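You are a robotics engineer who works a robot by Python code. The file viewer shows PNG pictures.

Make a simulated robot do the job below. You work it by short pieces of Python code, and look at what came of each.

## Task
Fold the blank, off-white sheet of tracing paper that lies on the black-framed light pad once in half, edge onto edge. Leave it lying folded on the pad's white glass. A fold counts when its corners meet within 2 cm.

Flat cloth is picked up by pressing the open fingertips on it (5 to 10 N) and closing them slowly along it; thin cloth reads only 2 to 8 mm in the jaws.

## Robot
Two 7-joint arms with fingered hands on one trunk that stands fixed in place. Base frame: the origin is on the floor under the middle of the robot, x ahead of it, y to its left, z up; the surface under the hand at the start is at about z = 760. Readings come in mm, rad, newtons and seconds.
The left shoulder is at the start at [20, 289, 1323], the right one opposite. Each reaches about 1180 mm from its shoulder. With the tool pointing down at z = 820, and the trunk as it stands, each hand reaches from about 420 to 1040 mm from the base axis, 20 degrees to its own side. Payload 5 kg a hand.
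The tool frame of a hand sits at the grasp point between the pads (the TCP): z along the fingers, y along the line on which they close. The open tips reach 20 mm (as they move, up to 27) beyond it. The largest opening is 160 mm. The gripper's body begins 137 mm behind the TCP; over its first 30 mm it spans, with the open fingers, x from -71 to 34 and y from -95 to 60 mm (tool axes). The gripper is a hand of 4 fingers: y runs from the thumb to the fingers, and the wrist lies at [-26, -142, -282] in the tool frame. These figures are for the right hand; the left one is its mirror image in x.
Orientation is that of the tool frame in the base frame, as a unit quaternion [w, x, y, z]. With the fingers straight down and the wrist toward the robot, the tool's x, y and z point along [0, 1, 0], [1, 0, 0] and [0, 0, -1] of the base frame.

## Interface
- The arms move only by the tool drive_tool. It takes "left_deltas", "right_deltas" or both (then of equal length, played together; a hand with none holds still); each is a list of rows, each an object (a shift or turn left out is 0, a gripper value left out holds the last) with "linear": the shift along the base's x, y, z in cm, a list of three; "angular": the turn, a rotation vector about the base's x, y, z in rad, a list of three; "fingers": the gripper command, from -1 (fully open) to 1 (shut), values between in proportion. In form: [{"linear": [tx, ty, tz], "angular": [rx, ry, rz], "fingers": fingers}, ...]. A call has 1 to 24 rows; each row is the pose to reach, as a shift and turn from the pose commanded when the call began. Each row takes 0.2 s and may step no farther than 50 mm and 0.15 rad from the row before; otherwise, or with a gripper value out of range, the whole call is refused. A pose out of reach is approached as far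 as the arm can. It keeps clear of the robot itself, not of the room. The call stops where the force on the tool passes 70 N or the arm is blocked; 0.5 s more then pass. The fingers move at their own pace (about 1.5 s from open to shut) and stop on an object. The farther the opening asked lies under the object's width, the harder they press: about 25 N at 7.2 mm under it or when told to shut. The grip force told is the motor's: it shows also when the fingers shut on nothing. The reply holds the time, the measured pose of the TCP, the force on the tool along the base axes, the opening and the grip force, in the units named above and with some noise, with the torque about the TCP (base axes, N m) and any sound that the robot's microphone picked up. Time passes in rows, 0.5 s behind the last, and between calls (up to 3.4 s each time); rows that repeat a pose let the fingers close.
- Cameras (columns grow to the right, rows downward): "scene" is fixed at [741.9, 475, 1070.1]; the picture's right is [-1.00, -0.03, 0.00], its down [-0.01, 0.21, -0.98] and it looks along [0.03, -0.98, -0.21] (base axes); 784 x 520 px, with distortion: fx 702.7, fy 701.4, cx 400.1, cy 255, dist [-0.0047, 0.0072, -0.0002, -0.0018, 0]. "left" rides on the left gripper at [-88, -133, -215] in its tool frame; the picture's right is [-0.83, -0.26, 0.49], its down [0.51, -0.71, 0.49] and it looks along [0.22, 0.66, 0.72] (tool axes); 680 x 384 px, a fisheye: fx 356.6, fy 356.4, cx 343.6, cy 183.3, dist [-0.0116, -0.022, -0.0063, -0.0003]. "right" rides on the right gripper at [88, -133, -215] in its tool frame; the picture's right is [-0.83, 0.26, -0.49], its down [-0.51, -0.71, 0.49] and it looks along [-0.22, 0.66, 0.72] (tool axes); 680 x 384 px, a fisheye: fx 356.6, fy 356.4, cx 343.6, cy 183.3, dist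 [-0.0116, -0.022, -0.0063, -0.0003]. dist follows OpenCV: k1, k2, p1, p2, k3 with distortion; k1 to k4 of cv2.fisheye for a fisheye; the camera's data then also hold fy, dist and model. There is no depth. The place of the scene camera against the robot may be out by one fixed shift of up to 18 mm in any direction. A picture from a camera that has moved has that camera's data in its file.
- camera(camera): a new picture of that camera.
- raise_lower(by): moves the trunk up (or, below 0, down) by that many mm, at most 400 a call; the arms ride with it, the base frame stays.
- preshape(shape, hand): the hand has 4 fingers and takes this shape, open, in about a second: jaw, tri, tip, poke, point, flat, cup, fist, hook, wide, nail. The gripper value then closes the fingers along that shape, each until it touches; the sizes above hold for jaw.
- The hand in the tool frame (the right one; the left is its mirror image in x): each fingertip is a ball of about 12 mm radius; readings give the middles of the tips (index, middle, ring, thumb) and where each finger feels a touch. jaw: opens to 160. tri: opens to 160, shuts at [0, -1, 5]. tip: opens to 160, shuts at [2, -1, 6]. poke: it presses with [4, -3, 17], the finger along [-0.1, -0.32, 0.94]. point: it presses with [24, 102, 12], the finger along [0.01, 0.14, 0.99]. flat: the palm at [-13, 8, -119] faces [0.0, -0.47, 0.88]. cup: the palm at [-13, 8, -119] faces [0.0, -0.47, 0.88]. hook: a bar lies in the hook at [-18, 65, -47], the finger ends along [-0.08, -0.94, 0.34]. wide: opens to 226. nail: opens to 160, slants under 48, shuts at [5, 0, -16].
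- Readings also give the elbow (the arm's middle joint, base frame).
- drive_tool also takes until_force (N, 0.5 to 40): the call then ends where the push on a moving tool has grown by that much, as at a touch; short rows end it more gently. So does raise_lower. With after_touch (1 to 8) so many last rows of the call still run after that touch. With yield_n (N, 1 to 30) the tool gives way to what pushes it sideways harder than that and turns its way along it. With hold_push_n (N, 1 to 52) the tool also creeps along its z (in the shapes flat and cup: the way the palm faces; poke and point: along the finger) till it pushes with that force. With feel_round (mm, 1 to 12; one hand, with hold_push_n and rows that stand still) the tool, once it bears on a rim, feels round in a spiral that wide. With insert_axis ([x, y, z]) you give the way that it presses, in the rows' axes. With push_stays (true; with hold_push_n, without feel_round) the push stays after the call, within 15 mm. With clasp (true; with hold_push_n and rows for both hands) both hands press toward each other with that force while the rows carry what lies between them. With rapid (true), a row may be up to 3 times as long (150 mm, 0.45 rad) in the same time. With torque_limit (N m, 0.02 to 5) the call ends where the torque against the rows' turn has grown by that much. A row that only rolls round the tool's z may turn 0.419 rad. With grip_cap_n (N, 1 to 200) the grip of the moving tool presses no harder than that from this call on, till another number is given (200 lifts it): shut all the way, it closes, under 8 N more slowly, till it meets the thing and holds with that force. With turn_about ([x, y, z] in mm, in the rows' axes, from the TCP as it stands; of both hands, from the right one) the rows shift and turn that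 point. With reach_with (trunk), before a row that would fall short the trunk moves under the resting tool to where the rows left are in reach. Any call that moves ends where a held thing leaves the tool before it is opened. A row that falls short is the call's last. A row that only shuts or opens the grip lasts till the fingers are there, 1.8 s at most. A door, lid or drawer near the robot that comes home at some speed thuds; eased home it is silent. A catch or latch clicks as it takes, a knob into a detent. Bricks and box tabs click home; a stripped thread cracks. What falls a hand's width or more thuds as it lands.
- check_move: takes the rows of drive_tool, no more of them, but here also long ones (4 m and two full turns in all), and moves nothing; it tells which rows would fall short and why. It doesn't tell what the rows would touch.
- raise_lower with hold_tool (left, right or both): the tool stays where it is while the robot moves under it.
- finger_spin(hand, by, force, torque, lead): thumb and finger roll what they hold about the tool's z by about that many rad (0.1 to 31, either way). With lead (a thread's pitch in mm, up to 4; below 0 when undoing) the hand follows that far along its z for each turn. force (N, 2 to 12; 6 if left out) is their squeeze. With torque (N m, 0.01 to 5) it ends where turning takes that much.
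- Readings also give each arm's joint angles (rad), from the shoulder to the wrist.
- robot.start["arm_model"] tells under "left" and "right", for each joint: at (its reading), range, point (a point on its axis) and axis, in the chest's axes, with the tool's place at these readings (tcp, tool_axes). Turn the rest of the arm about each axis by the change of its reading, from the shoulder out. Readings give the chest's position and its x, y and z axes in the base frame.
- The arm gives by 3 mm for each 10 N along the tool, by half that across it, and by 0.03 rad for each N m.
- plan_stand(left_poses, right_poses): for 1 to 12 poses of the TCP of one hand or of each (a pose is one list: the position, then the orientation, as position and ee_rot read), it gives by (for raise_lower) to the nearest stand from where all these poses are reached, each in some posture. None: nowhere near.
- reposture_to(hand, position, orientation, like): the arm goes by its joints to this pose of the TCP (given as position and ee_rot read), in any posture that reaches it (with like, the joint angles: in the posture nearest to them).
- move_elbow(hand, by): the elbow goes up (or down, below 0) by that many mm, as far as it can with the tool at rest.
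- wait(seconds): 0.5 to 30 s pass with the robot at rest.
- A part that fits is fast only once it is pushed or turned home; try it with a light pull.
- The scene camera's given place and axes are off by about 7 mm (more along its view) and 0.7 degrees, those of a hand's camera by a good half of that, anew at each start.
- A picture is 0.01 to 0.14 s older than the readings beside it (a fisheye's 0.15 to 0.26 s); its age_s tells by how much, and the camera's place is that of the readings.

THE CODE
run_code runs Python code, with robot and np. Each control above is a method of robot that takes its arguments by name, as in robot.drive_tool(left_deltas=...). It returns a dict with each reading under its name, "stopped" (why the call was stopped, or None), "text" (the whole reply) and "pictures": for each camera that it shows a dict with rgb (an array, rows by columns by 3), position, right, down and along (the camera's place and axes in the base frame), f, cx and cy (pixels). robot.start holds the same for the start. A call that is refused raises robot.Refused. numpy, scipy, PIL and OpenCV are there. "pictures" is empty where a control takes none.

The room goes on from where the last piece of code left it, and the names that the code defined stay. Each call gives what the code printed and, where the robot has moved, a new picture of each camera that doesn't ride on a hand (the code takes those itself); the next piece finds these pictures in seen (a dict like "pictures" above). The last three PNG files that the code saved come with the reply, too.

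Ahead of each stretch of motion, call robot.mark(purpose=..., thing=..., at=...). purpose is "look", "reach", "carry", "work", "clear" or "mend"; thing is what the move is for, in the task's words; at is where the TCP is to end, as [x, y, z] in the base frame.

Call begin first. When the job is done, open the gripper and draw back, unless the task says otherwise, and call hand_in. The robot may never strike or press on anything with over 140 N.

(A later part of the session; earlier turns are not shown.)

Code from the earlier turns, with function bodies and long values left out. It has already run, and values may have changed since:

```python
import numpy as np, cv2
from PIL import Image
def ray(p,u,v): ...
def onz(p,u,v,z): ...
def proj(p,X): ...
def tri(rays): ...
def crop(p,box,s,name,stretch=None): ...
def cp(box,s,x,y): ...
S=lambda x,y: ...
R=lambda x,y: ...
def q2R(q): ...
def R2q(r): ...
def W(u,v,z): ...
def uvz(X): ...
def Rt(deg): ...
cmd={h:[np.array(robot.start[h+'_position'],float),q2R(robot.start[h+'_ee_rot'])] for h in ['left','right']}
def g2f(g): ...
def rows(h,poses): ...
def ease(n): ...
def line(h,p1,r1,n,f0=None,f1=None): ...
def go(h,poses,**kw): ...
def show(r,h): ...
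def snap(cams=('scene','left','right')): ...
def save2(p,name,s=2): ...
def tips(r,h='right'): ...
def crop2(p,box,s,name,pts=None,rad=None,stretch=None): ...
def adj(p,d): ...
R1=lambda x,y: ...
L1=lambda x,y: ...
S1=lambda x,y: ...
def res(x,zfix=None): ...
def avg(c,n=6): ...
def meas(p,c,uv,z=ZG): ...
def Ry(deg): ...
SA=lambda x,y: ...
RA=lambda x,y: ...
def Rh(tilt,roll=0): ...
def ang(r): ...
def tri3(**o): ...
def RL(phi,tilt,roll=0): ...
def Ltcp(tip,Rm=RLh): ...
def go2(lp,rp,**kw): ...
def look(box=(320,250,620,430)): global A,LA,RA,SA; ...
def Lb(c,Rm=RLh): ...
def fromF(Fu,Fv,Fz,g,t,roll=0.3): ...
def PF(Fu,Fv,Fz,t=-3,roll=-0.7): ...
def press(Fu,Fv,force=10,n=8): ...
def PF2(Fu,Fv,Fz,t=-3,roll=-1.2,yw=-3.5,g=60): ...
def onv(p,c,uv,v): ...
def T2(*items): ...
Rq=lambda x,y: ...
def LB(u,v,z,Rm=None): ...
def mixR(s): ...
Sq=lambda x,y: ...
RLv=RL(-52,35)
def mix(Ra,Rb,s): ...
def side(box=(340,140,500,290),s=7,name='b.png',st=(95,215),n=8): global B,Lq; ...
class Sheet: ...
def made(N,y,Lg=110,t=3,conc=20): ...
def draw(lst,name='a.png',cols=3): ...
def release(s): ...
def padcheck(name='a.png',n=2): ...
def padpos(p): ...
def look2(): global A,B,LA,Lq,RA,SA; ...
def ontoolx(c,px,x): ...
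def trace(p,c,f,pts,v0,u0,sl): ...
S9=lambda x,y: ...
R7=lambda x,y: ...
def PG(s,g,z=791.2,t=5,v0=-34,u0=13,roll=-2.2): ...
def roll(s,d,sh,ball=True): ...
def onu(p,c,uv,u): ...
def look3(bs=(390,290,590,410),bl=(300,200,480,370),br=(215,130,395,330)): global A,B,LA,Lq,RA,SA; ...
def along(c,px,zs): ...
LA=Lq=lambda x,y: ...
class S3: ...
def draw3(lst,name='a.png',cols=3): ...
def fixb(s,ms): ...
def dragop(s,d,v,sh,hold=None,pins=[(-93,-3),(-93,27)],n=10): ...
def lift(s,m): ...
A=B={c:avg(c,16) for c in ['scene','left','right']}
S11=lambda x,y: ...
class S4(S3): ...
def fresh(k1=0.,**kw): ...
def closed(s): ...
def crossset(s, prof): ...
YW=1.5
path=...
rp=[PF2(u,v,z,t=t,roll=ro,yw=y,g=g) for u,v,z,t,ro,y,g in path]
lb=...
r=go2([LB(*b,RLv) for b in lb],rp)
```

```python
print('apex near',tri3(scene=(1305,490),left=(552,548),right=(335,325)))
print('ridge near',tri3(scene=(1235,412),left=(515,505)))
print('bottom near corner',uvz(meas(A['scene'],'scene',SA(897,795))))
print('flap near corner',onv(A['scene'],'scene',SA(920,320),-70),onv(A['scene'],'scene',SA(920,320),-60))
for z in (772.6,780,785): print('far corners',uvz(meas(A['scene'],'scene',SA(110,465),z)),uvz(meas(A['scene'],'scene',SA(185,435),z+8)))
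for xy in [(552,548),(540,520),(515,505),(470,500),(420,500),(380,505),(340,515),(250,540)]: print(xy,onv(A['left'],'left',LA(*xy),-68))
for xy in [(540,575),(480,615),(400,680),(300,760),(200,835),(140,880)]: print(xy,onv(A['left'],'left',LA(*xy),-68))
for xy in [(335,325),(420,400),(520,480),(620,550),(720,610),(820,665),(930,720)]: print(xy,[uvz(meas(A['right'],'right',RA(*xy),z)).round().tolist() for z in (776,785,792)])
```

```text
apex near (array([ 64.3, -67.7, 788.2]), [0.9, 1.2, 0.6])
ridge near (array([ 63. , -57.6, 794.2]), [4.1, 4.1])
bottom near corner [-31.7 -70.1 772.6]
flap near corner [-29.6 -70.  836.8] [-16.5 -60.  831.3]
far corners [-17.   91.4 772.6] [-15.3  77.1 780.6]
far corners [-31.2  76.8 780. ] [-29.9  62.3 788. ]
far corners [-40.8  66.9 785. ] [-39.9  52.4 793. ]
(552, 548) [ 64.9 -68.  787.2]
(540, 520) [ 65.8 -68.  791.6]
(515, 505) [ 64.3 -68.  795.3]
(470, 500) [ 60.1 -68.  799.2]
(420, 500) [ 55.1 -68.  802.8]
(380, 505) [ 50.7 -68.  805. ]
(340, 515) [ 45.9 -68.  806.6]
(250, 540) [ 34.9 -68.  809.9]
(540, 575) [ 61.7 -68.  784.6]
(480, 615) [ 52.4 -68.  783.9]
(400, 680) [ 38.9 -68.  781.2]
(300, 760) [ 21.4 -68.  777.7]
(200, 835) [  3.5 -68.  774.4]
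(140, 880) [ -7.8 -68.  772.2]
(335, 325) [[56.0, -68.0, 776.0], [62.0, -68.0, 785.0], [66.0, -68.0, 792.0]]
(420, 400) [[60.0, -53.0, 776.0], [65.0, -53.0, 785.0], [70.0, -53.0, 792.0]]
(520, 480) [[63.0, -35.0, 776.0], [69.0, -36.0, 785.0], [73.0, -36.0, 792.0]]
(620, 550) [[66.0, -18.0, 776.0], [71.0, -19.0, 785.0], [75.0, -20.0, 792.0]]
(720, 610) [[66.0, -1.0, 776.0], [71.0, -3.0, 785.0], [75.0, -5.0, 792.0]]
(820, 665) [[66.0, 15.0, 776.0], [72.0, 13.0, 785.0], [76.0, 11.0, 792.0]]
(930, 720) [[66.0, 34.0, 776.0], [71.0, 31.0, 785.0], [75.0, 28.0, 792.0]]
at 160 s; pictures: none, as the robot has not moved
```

```python
robot.mark(purpose="work",thing="fold of the tracing paper",at=[float(x) for x in LB(54,-50,783,RLv)[0]])
lp=[LB(58,-51,815,RLv),LB(60,-50,804,RLv),LB(59,-50,795,RLv),LB(57,-50,789,RLv),LB(55,-50,785.5,RLv),LB(54,-50,783.5,RLv),LB(54,-50,783.5,RLv),LB(54,-50,783.5,RLv)]
rp=[PF2(54,9,z,t=-5,roll=-4,yw=1.5,g=60) for z in (791,790,789,788,787,786,786,786)]
r=go2(lp,rp); ang(r)
look3()
```

```text
t 162.3 stopped None uvz [ 47.9 -55.4 787.3] F [-2.7, 0.3, 2.4] T [-0.01, 0.03, -0.01] gap 0.2 grip 0.1
 tips tool [[-4.8, 0.4, 5.1], [16.2, -6.8, -74.4], [45.1, -11.4, -85.8], [-10.3, -6.3, -65.2]]
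 tips uvz [[53.1, -52.8, 783.4], [25.5, -101.3, 844.2], [-4.5, -107.9, 850.7], [52.5, -99.0, 837.1]]
  | left_mean force: [-1.57, -0.5, 2.15]
  | right_mean force: [1.22, 0.43, 4.58]
  | right_touch: [-, [-26.7, 38.1, 19.8], -, -]
t 162.3 stopped None uvz [ 94.1  11.7 796.8] F [0.9, 0.8, 6.0] T [-0.02, -0.23, 0.02] gap 59.9 grip 0.1
 tips tool [[9.6, 42.4, 6.0], [-19.1, 42.3, 5.8], [-47.5, 43.0, 0.8], [0.0, -43.2, 5.7]]
 tips uvz [[52.7, 0.1, 788.1], [51.8, 28.8, 786.4], [49.8, 57.4, 789.5], [137.6, 12.9, 794.6]]
  | left_mean force: [-1.57, -0.5, 2.15]
  | right_mean force: [1.22, 0.43, 4.58]
  | right_touch: [-, [-26.7, 38.1, 19.8], -, -]
tilt -4.67 roll -3.61 | torque V 0.148 U 0.177 | force U -1.2 V 0.6 Z 4.6
at 162 s; pictures: scene, a.png, b.png, c.png
```

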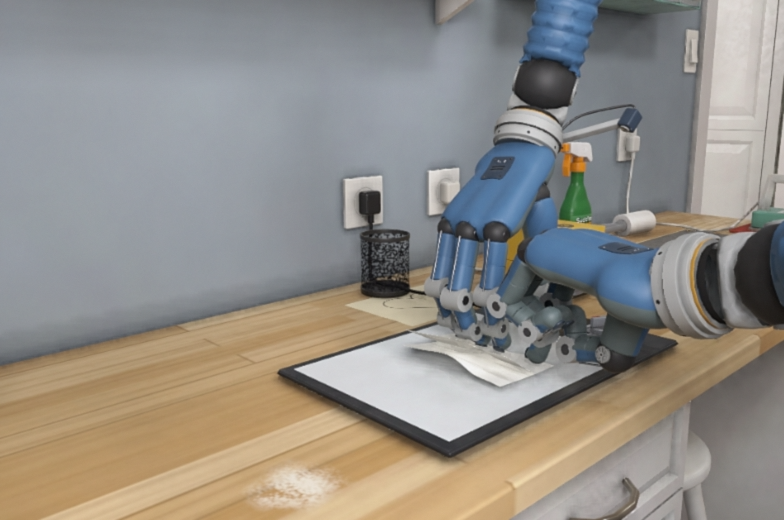

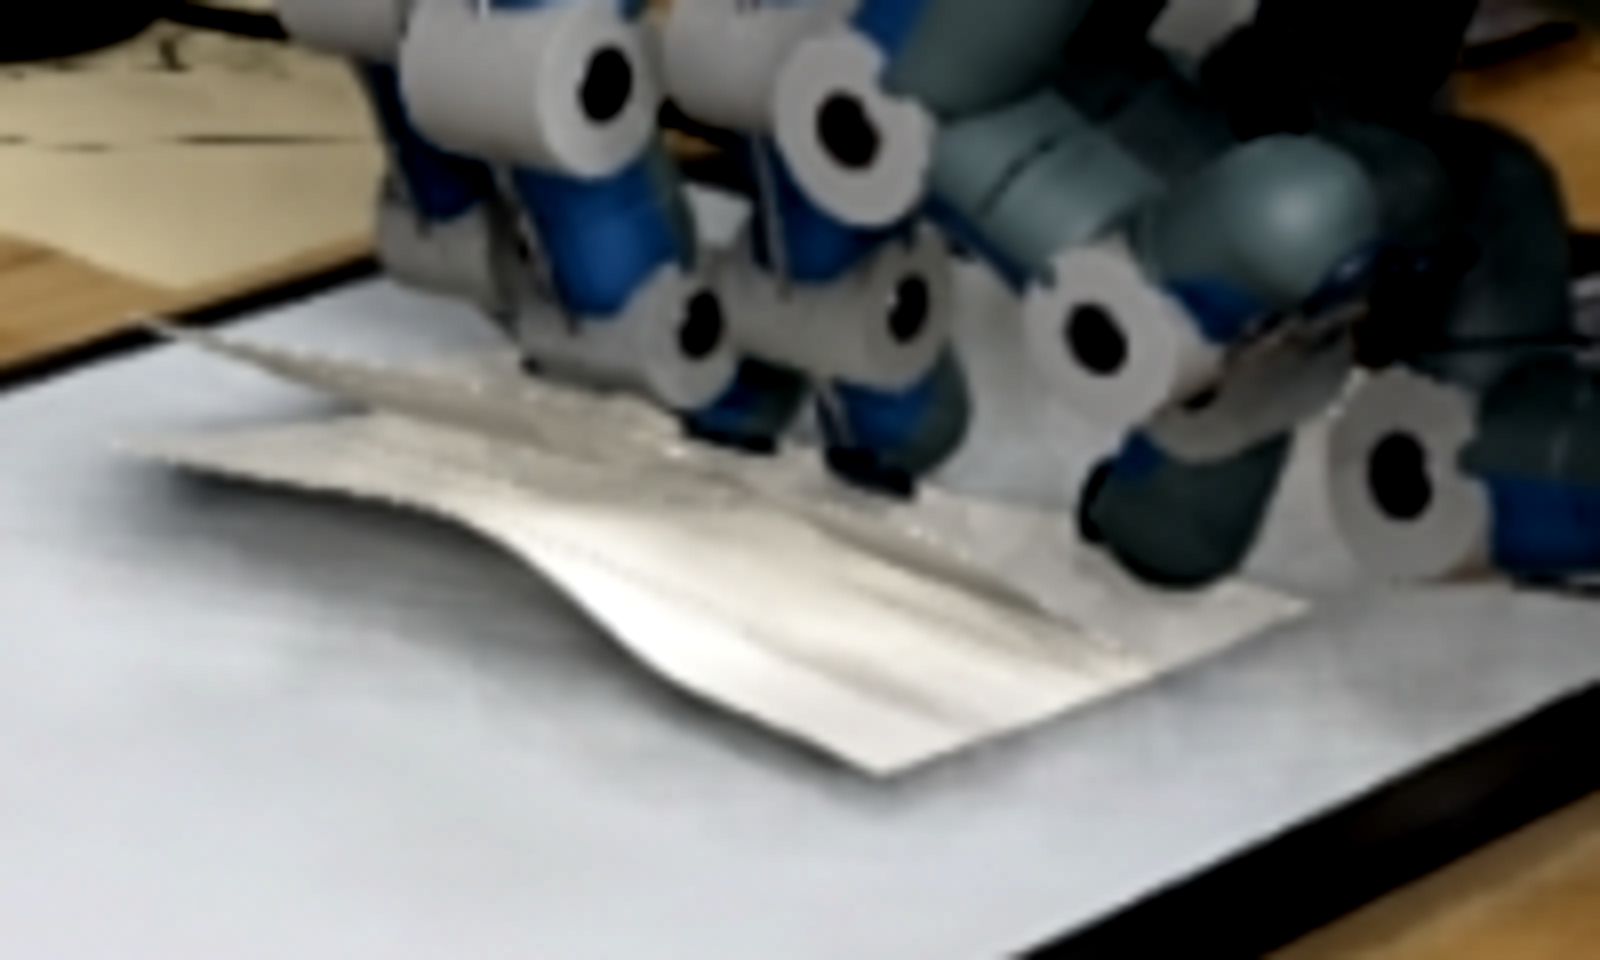

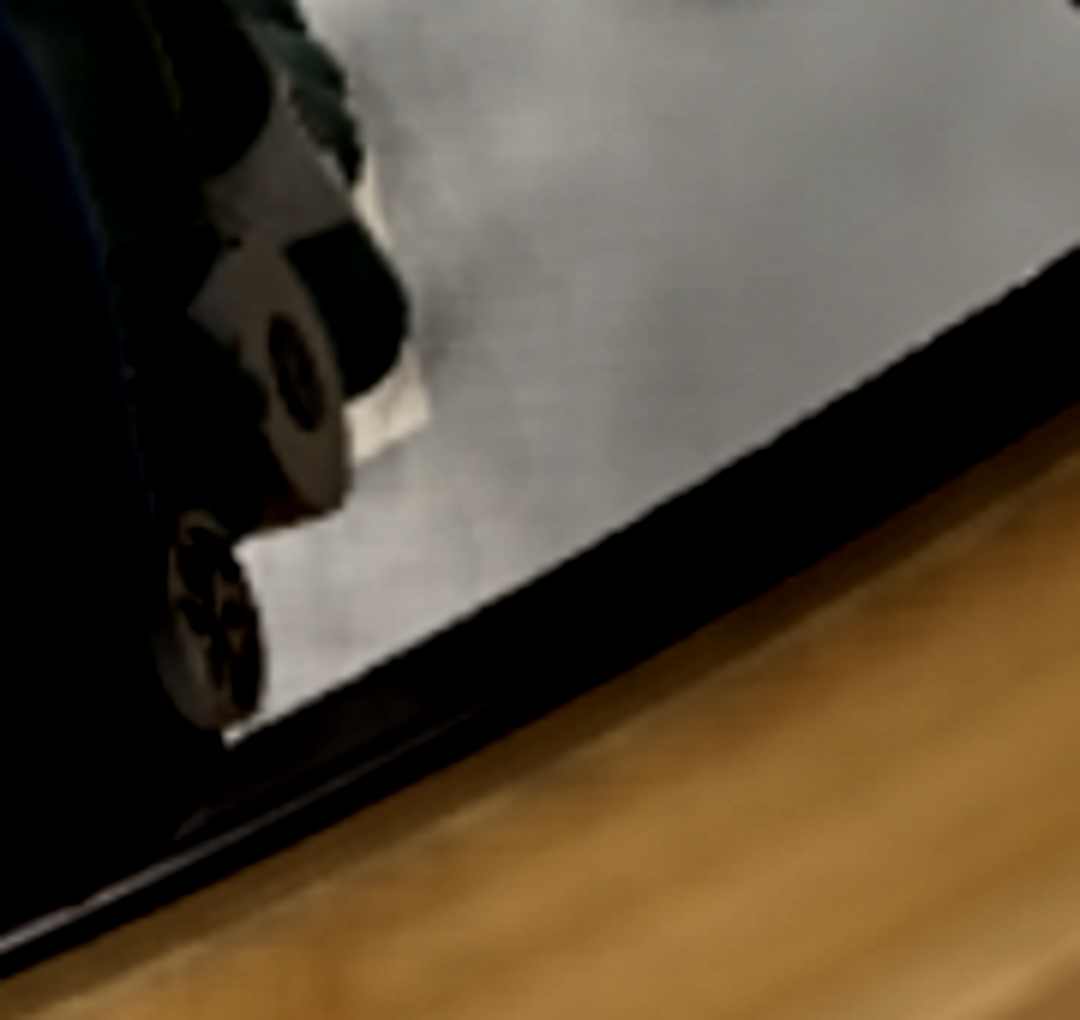

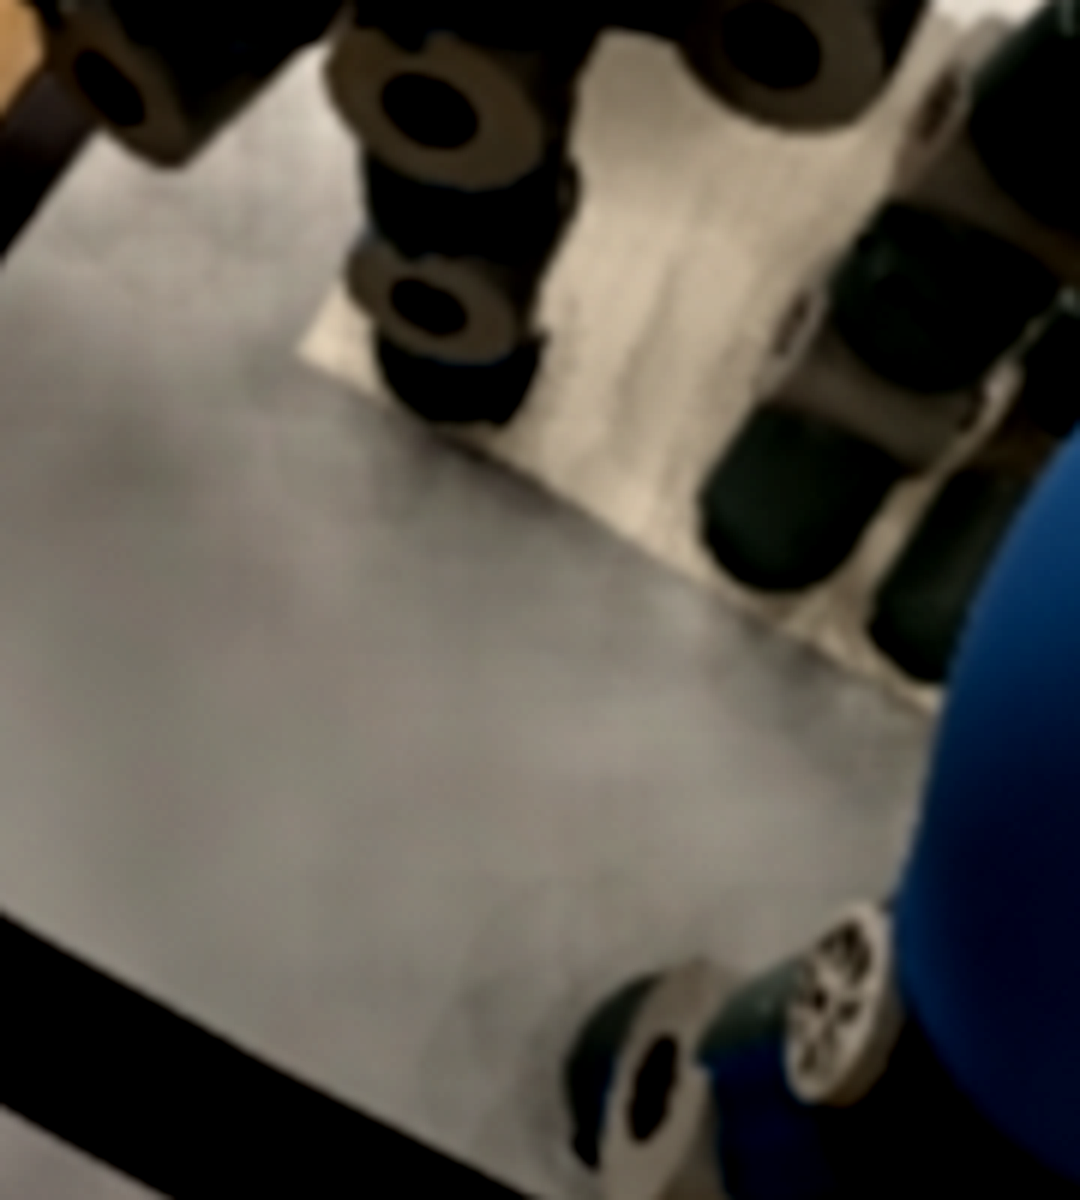

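```python
lp=[LB(54,-50,z,RLv) for z in (782.5,781.5,781.5,781.5)]
rp=[PF2(54,9,z,t=-5,roll=-4,yw=1.5,g=60) for z in (784,782,782,782)]
r=go2(lp,rp); ang(r)
look3()
```

```text
t 163.7 stopped None uvz [ 48.  -56.1 786.8] F [-1.6, 1.0, 4.6] T [-0.06, 0.03, 0.0] gap 0.2 grip 0.0
 tips tool [[-4.8, 0.4, 5.1], [16.2, -6.8, -74.4], [45.1, -11.4, -85.8], [-9.6, -4.9, -65.3]]
 tips uvz [[53.2, -53.4, 782.9], [25.5, -102.0, 843.6], [-4.6, -108.6, 850.1], [52.0, -98.5, 837.4]]
  | left_mean force: [-1.63, 0.56, 4.88]
  | right_mean force: [-1.32, 0.39, 11.89]
  | right_touch: [-, [-26.7, 36.0, 18.2], -, -]
t 163.7 stopped None uvz [ 91.9  11.2 795.2] F [-2.5, 0.8, 13.6] T [0.19, -0.48, 0.02] gap 59.4 grip 0.2
 tips tool [[9.6, 42.4, 6.0], [-18.8, 40.4, 6.1], [-47.5, 43.0, 0.8], [0.9, -42.9, 3.8]]
 tips uvz [[50.3, -0.3, 786.9], [51.4, 28.1, 785.1], [47.5, 57.0, 788.4], [134.9, 11.7, 794.5]]
  | left_mean force: [-1.63, 0.56, 4.88]
  | right_mean force: [-1.32, 0.39, 11.89]
  | right_touch: [-, [-26.7, 36.0, 18.2], -, -]
tilt -4.12 roll -3.47 | torque V 0.474 U 0.205 | force U 0.7 V -1.2 Z 11.9
at 164 s; pictures: scene, a.png, b.png, c.png
```

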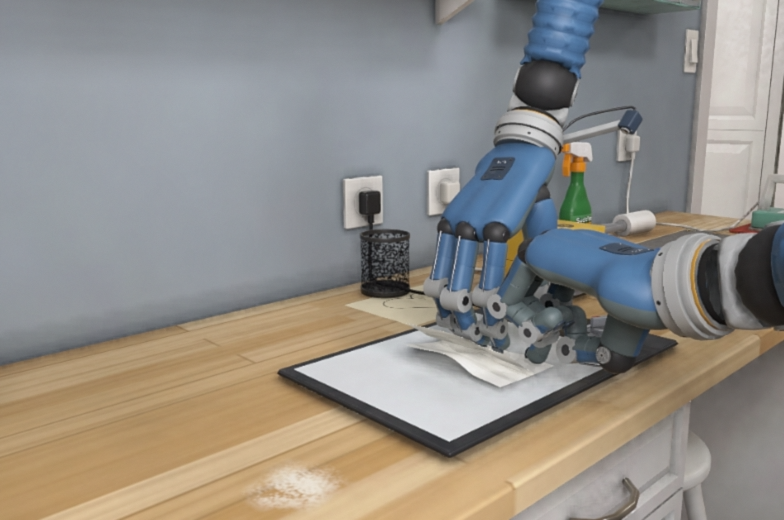

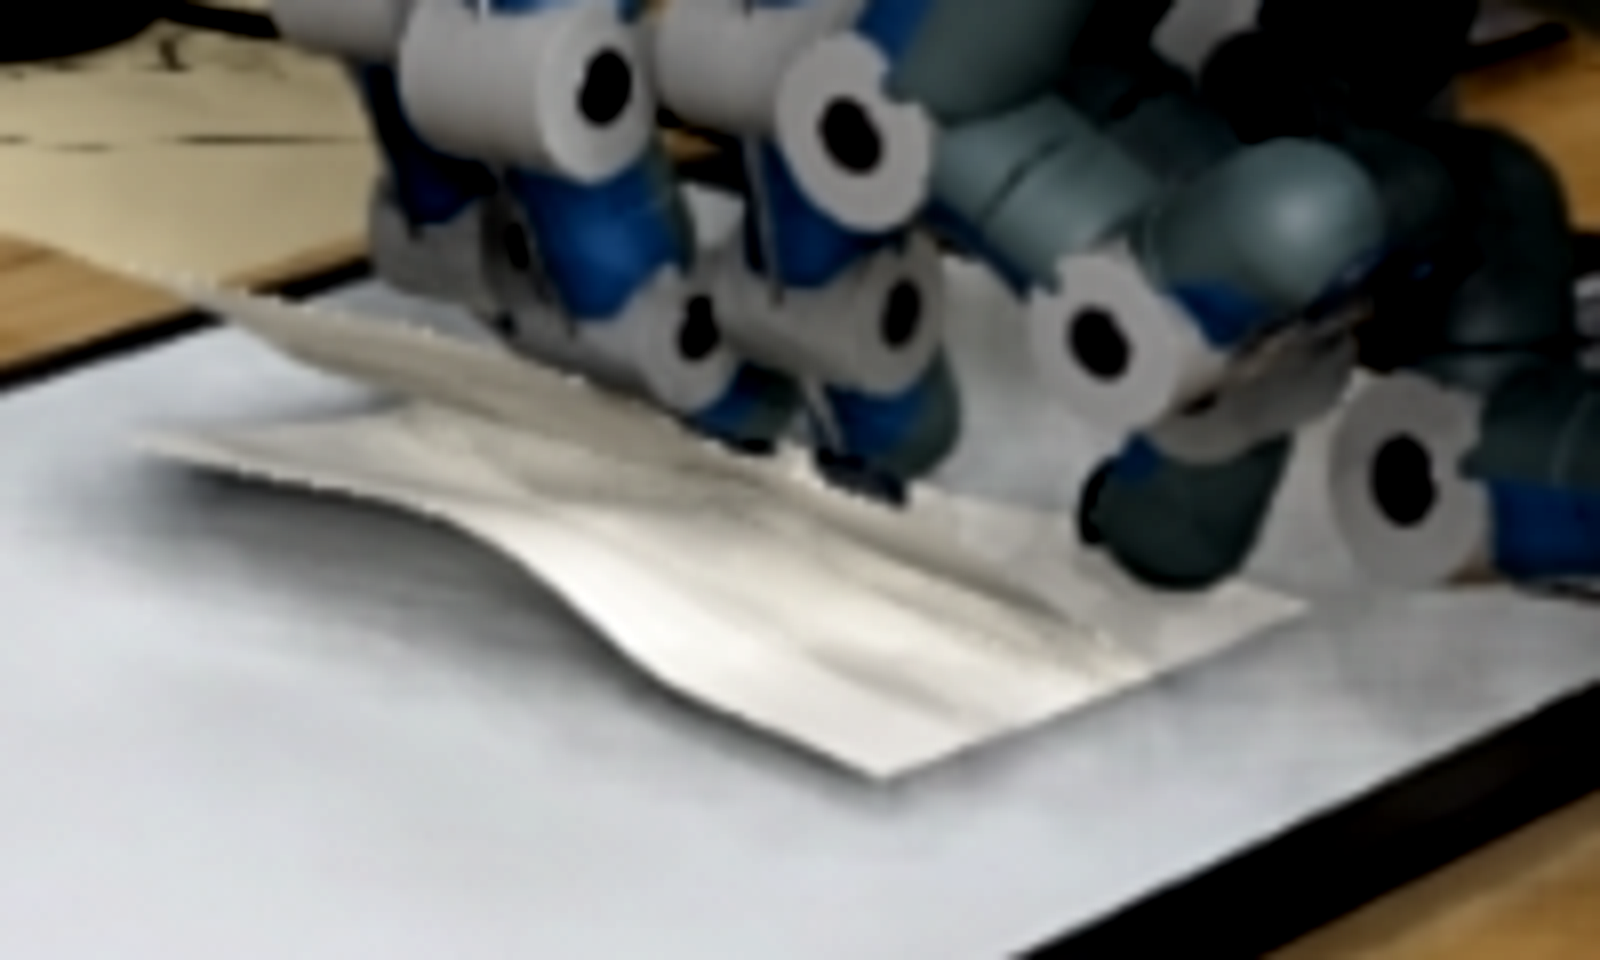

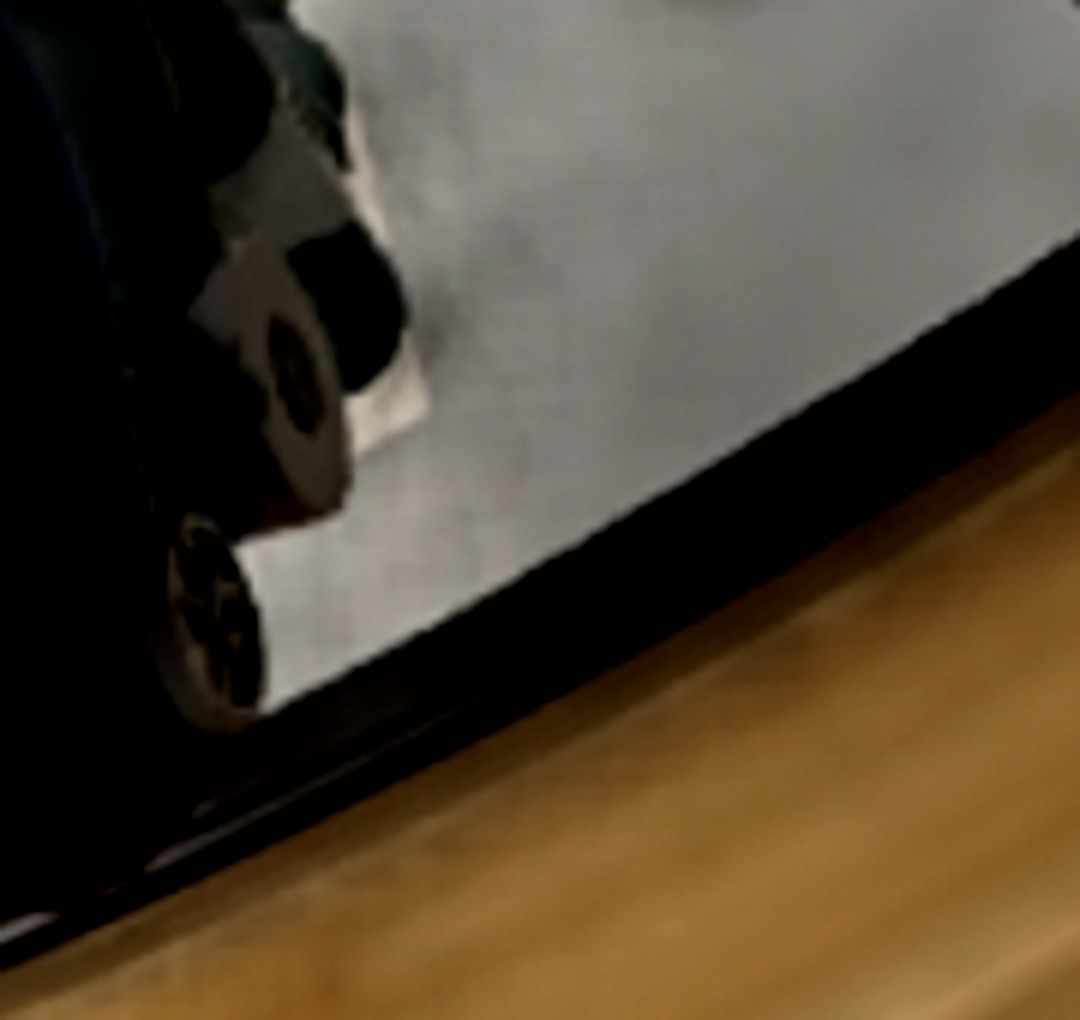

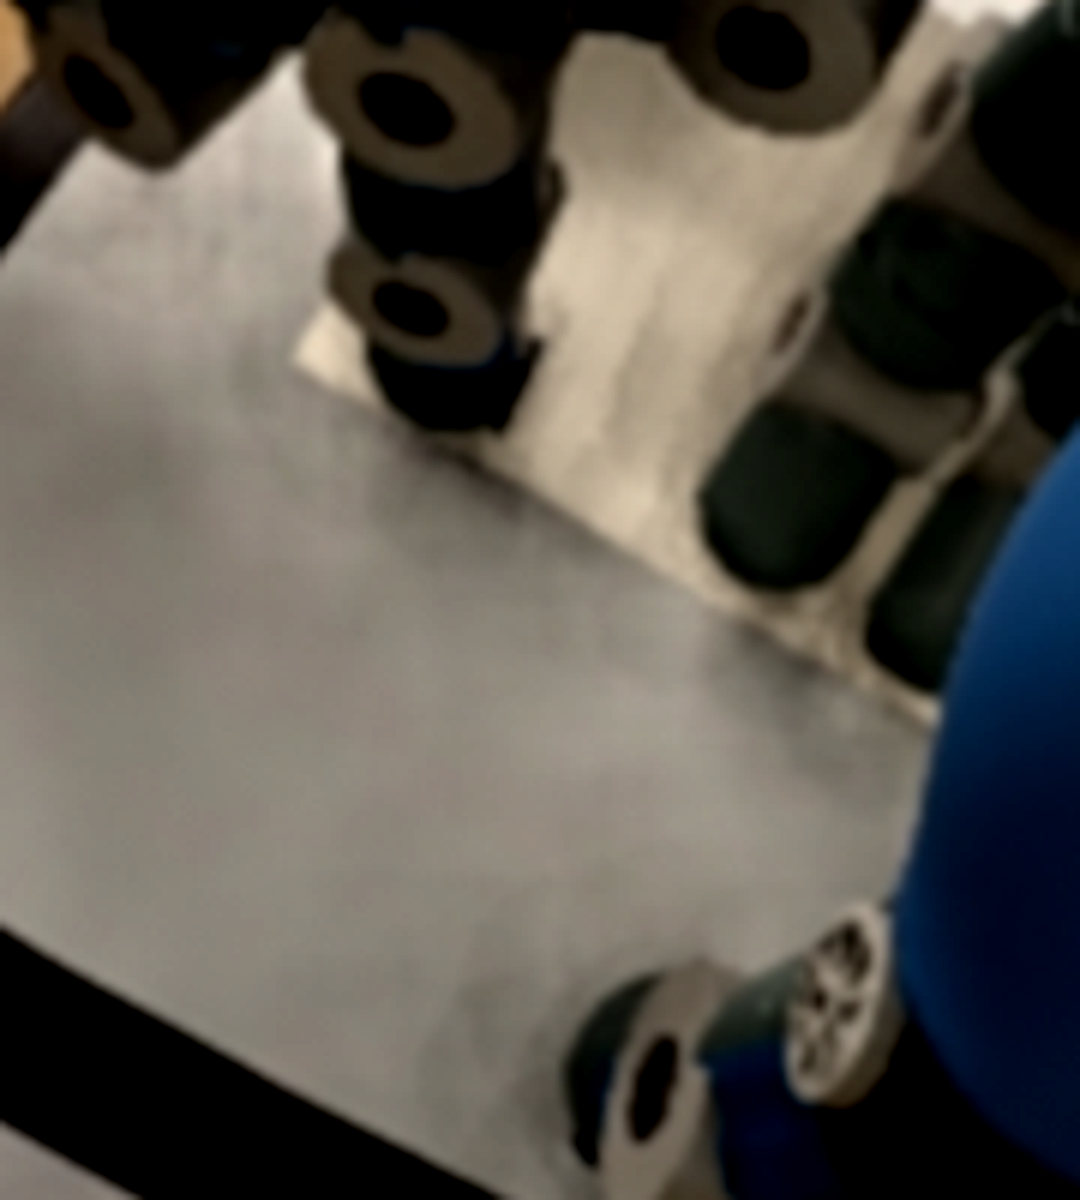

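```python
s_prev=avg('scene',4)
r=robot.wait(seconds=8); show(r,'left'); show(r,'right')
s1=avg('scene',4)
ga=s_prev['rgb'].astype(float).mean(2); gb=s1['rgb'].astype(float).mean(2)
look3()
Image.fromarray(np.stack([ga,gb,gb],2).astype(np.uint8)).crop((240,180,700,500)).resize((1380,960),Image.BICUBIC).save('b.png')
```

```text
t 171.9 stopped None uvz [ 46.2 -53.3 788.4] F [3.7, -3.5, 7.2] T [-0.02, 0.0, 0.07] gap 0.2 grip 0.1
 tips tool [[-6.6, -6.2, 1.0], [16.2, -6.8, -74.4], [45.1, -11.4, -85.8], [-9.6, -4.9, -65.3]]
 tips uvz [[52.3, -58.6, 784.0], [24.0, -99.6, 845.0], [-6.0, -106.4, 851.5], [50.5, -96.0, 838.8]]
  | left_mean force: [-1.6, 0.15, 5.45]
  | left_touch: [[-7.3, -13.4, 11.0], -, -, -]
  | right_mean force: [-5.12, -2.25, 16.88]
  | right_touch: [-, [-26.9, 39.0, 20.5], -, -]
t 171.9 stopped None uvz [ 94.9  10.9 796.6] F [-5.8, -3.4, 17.5] T [0.15, -0.59, -0.06] gap 60.6 grip 0.1
 tips tool [[9.6, 42.4, 6.0], [-18.5, 43.6, 6.2], [-47.5, 43.0, 0.8], [0.9, -42.9, 3.8]]
 tips uvz [[53.4, -0.5, 788.1], [51.4, 27.5, 786.1], [50.7, 56.8, 789.7], [138.0, 11.2, 796.0]]
  | left_mean force: [-1.6, 0.15, 5.45]
  | left_touch: [[-7.3, -13.4, 11.0], -, -, -]
  | right_mean force: [-5.12, -2.25, 16.88]
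  | right_touch: [-, [-26.9, 39.0, 20.5], -, -]
at 172 s; pictures: scene, a.png, c.png, b.png
```

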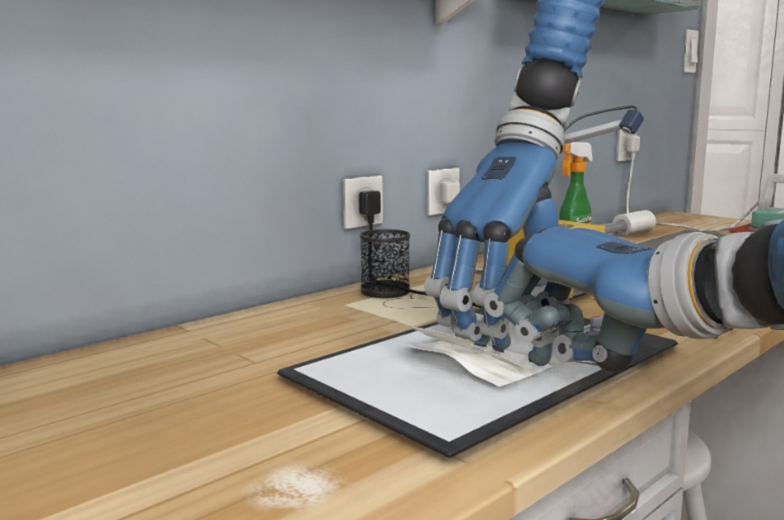

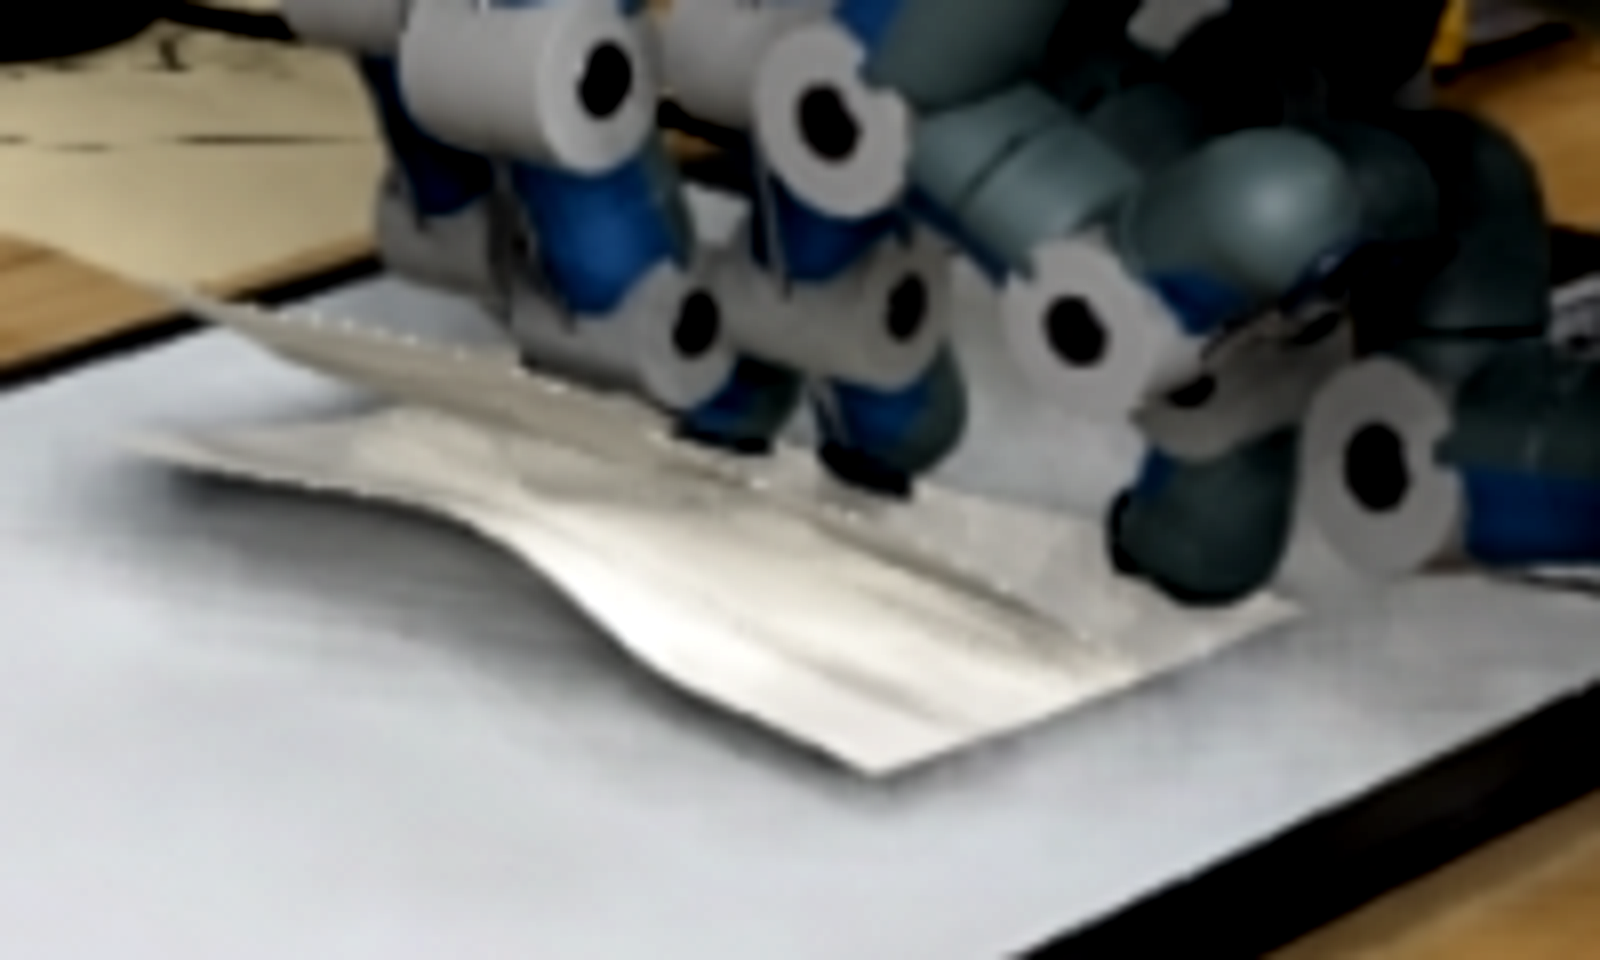

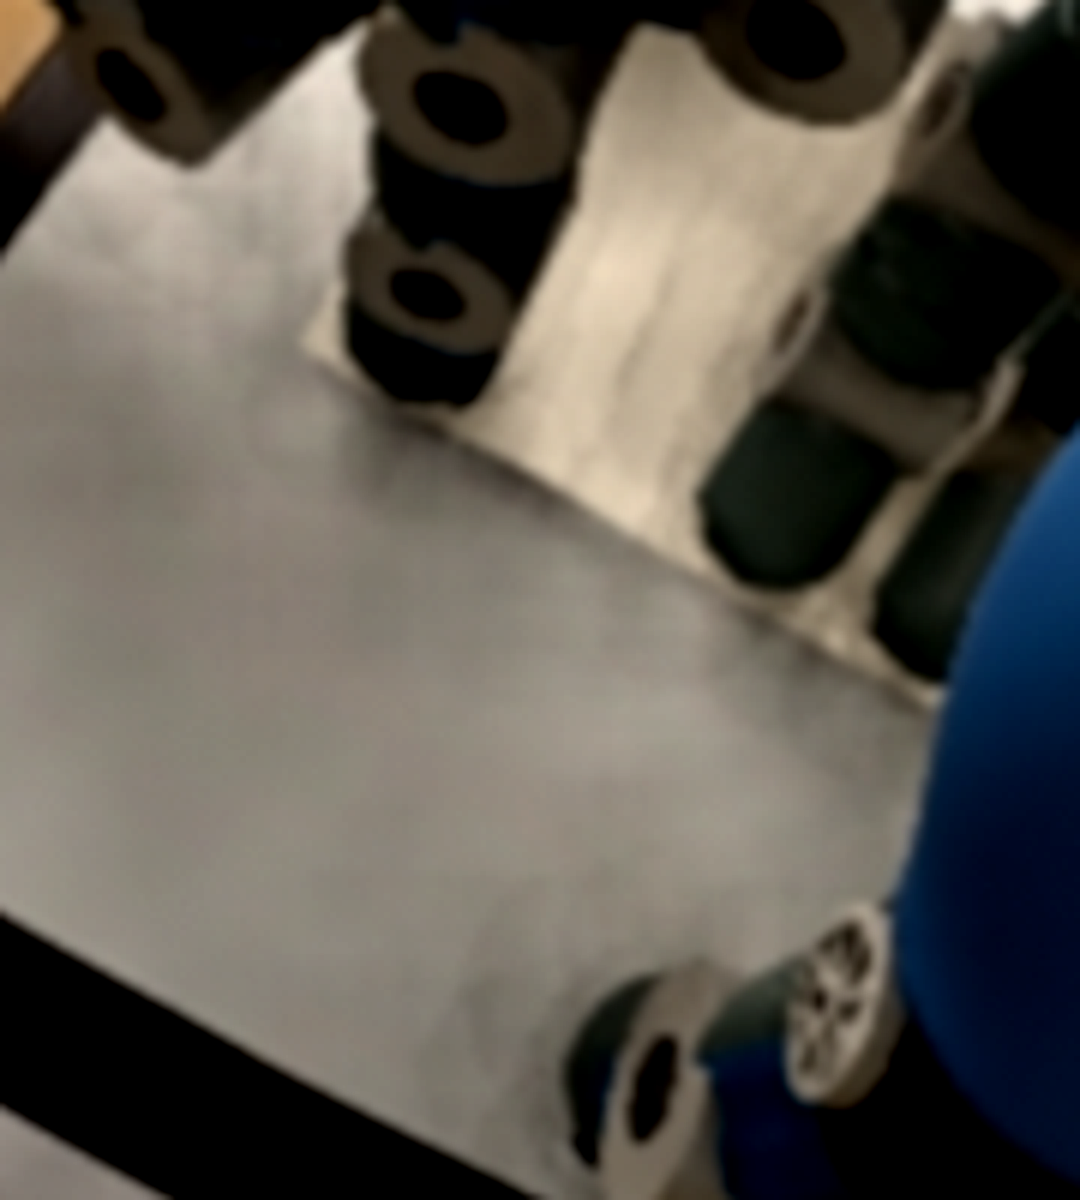

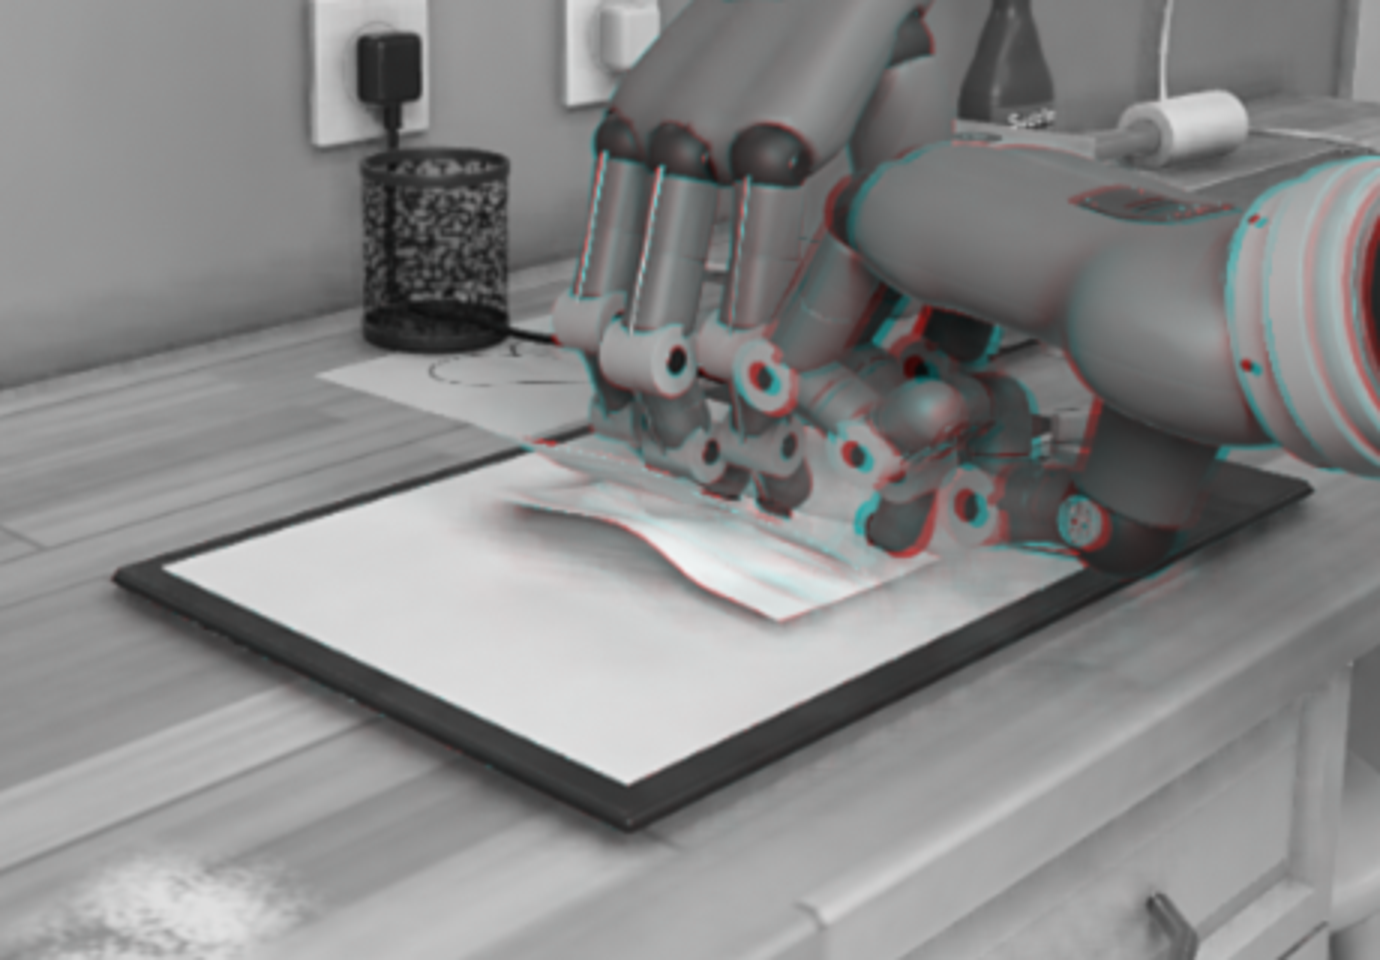

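```python
robot.mark(purpose="clear",thing="fold of the tracing paper",at=[float(x) for x in PF2(78,9,822,t=-5,roll=-4,yw=1.5,g=60)[0]])
lp=[LB(u,v,z,RLv) for u,v,z in ((54,-50,785),(54,-50,790),(56,-51,798),(62,-54,810),(70,-58,822),(74,-60,826),(74,-60,826))]
rp=[PF2(u,9,z,t=-5,roll=-4,yw=1.5,g=60) for u,z in ((54,786),(54,791),(56,798),(63,808),(73,818),(78,822),(78,822))]
r=go2(lp,rp); ang(r)
look3(bs=(390,270,590,410))
```

```text
t 174.4 stopped None uvz [ 66.  -64.6 828.3] F [-0.2, -0.2, 0.2] T [-0.01, 0.02, 0.0] gap 0.2 grip 0.1
 tips tool [[-4.7, -0.2, 4.4], [16.2, -6.8, -74.4], [45.1, -11.4, -85.8], [-9.6, -4.9, -65.3]]
 tips uvz [[70.9, -62.8, 824.6], [43.6, -110.3, 885.3], [13.6, -116.9, 891.8], [70.1, -106.8, 879.1]]
t 174.4 stopped None uvz [120.2  10.3 830.3] F [0.1, 0.2, 0.4] T [-0.04, -0.02, 0.03] gap 61.8 grip 0.1
 tips tool [[9.6, 42.4, 6.0], [-18.5, 43.6, 6.2], [-47.5, 43.0, 0.8], [0.9, -42.9, 3.8]]
 tips uvz [[78.8, -1.2, 821.3], [76.8, 26.8, 819.0], [76.1, 56.1, 822.4], [163.3, 10.7, 830.4]]
tilt -5.17 roll -3.89 | torque V -0.014 U 0.042 | force U -0.2 V -0.1 Z 0.4
at 174 s; pictures: scene, a.png, b.png, c.png
```

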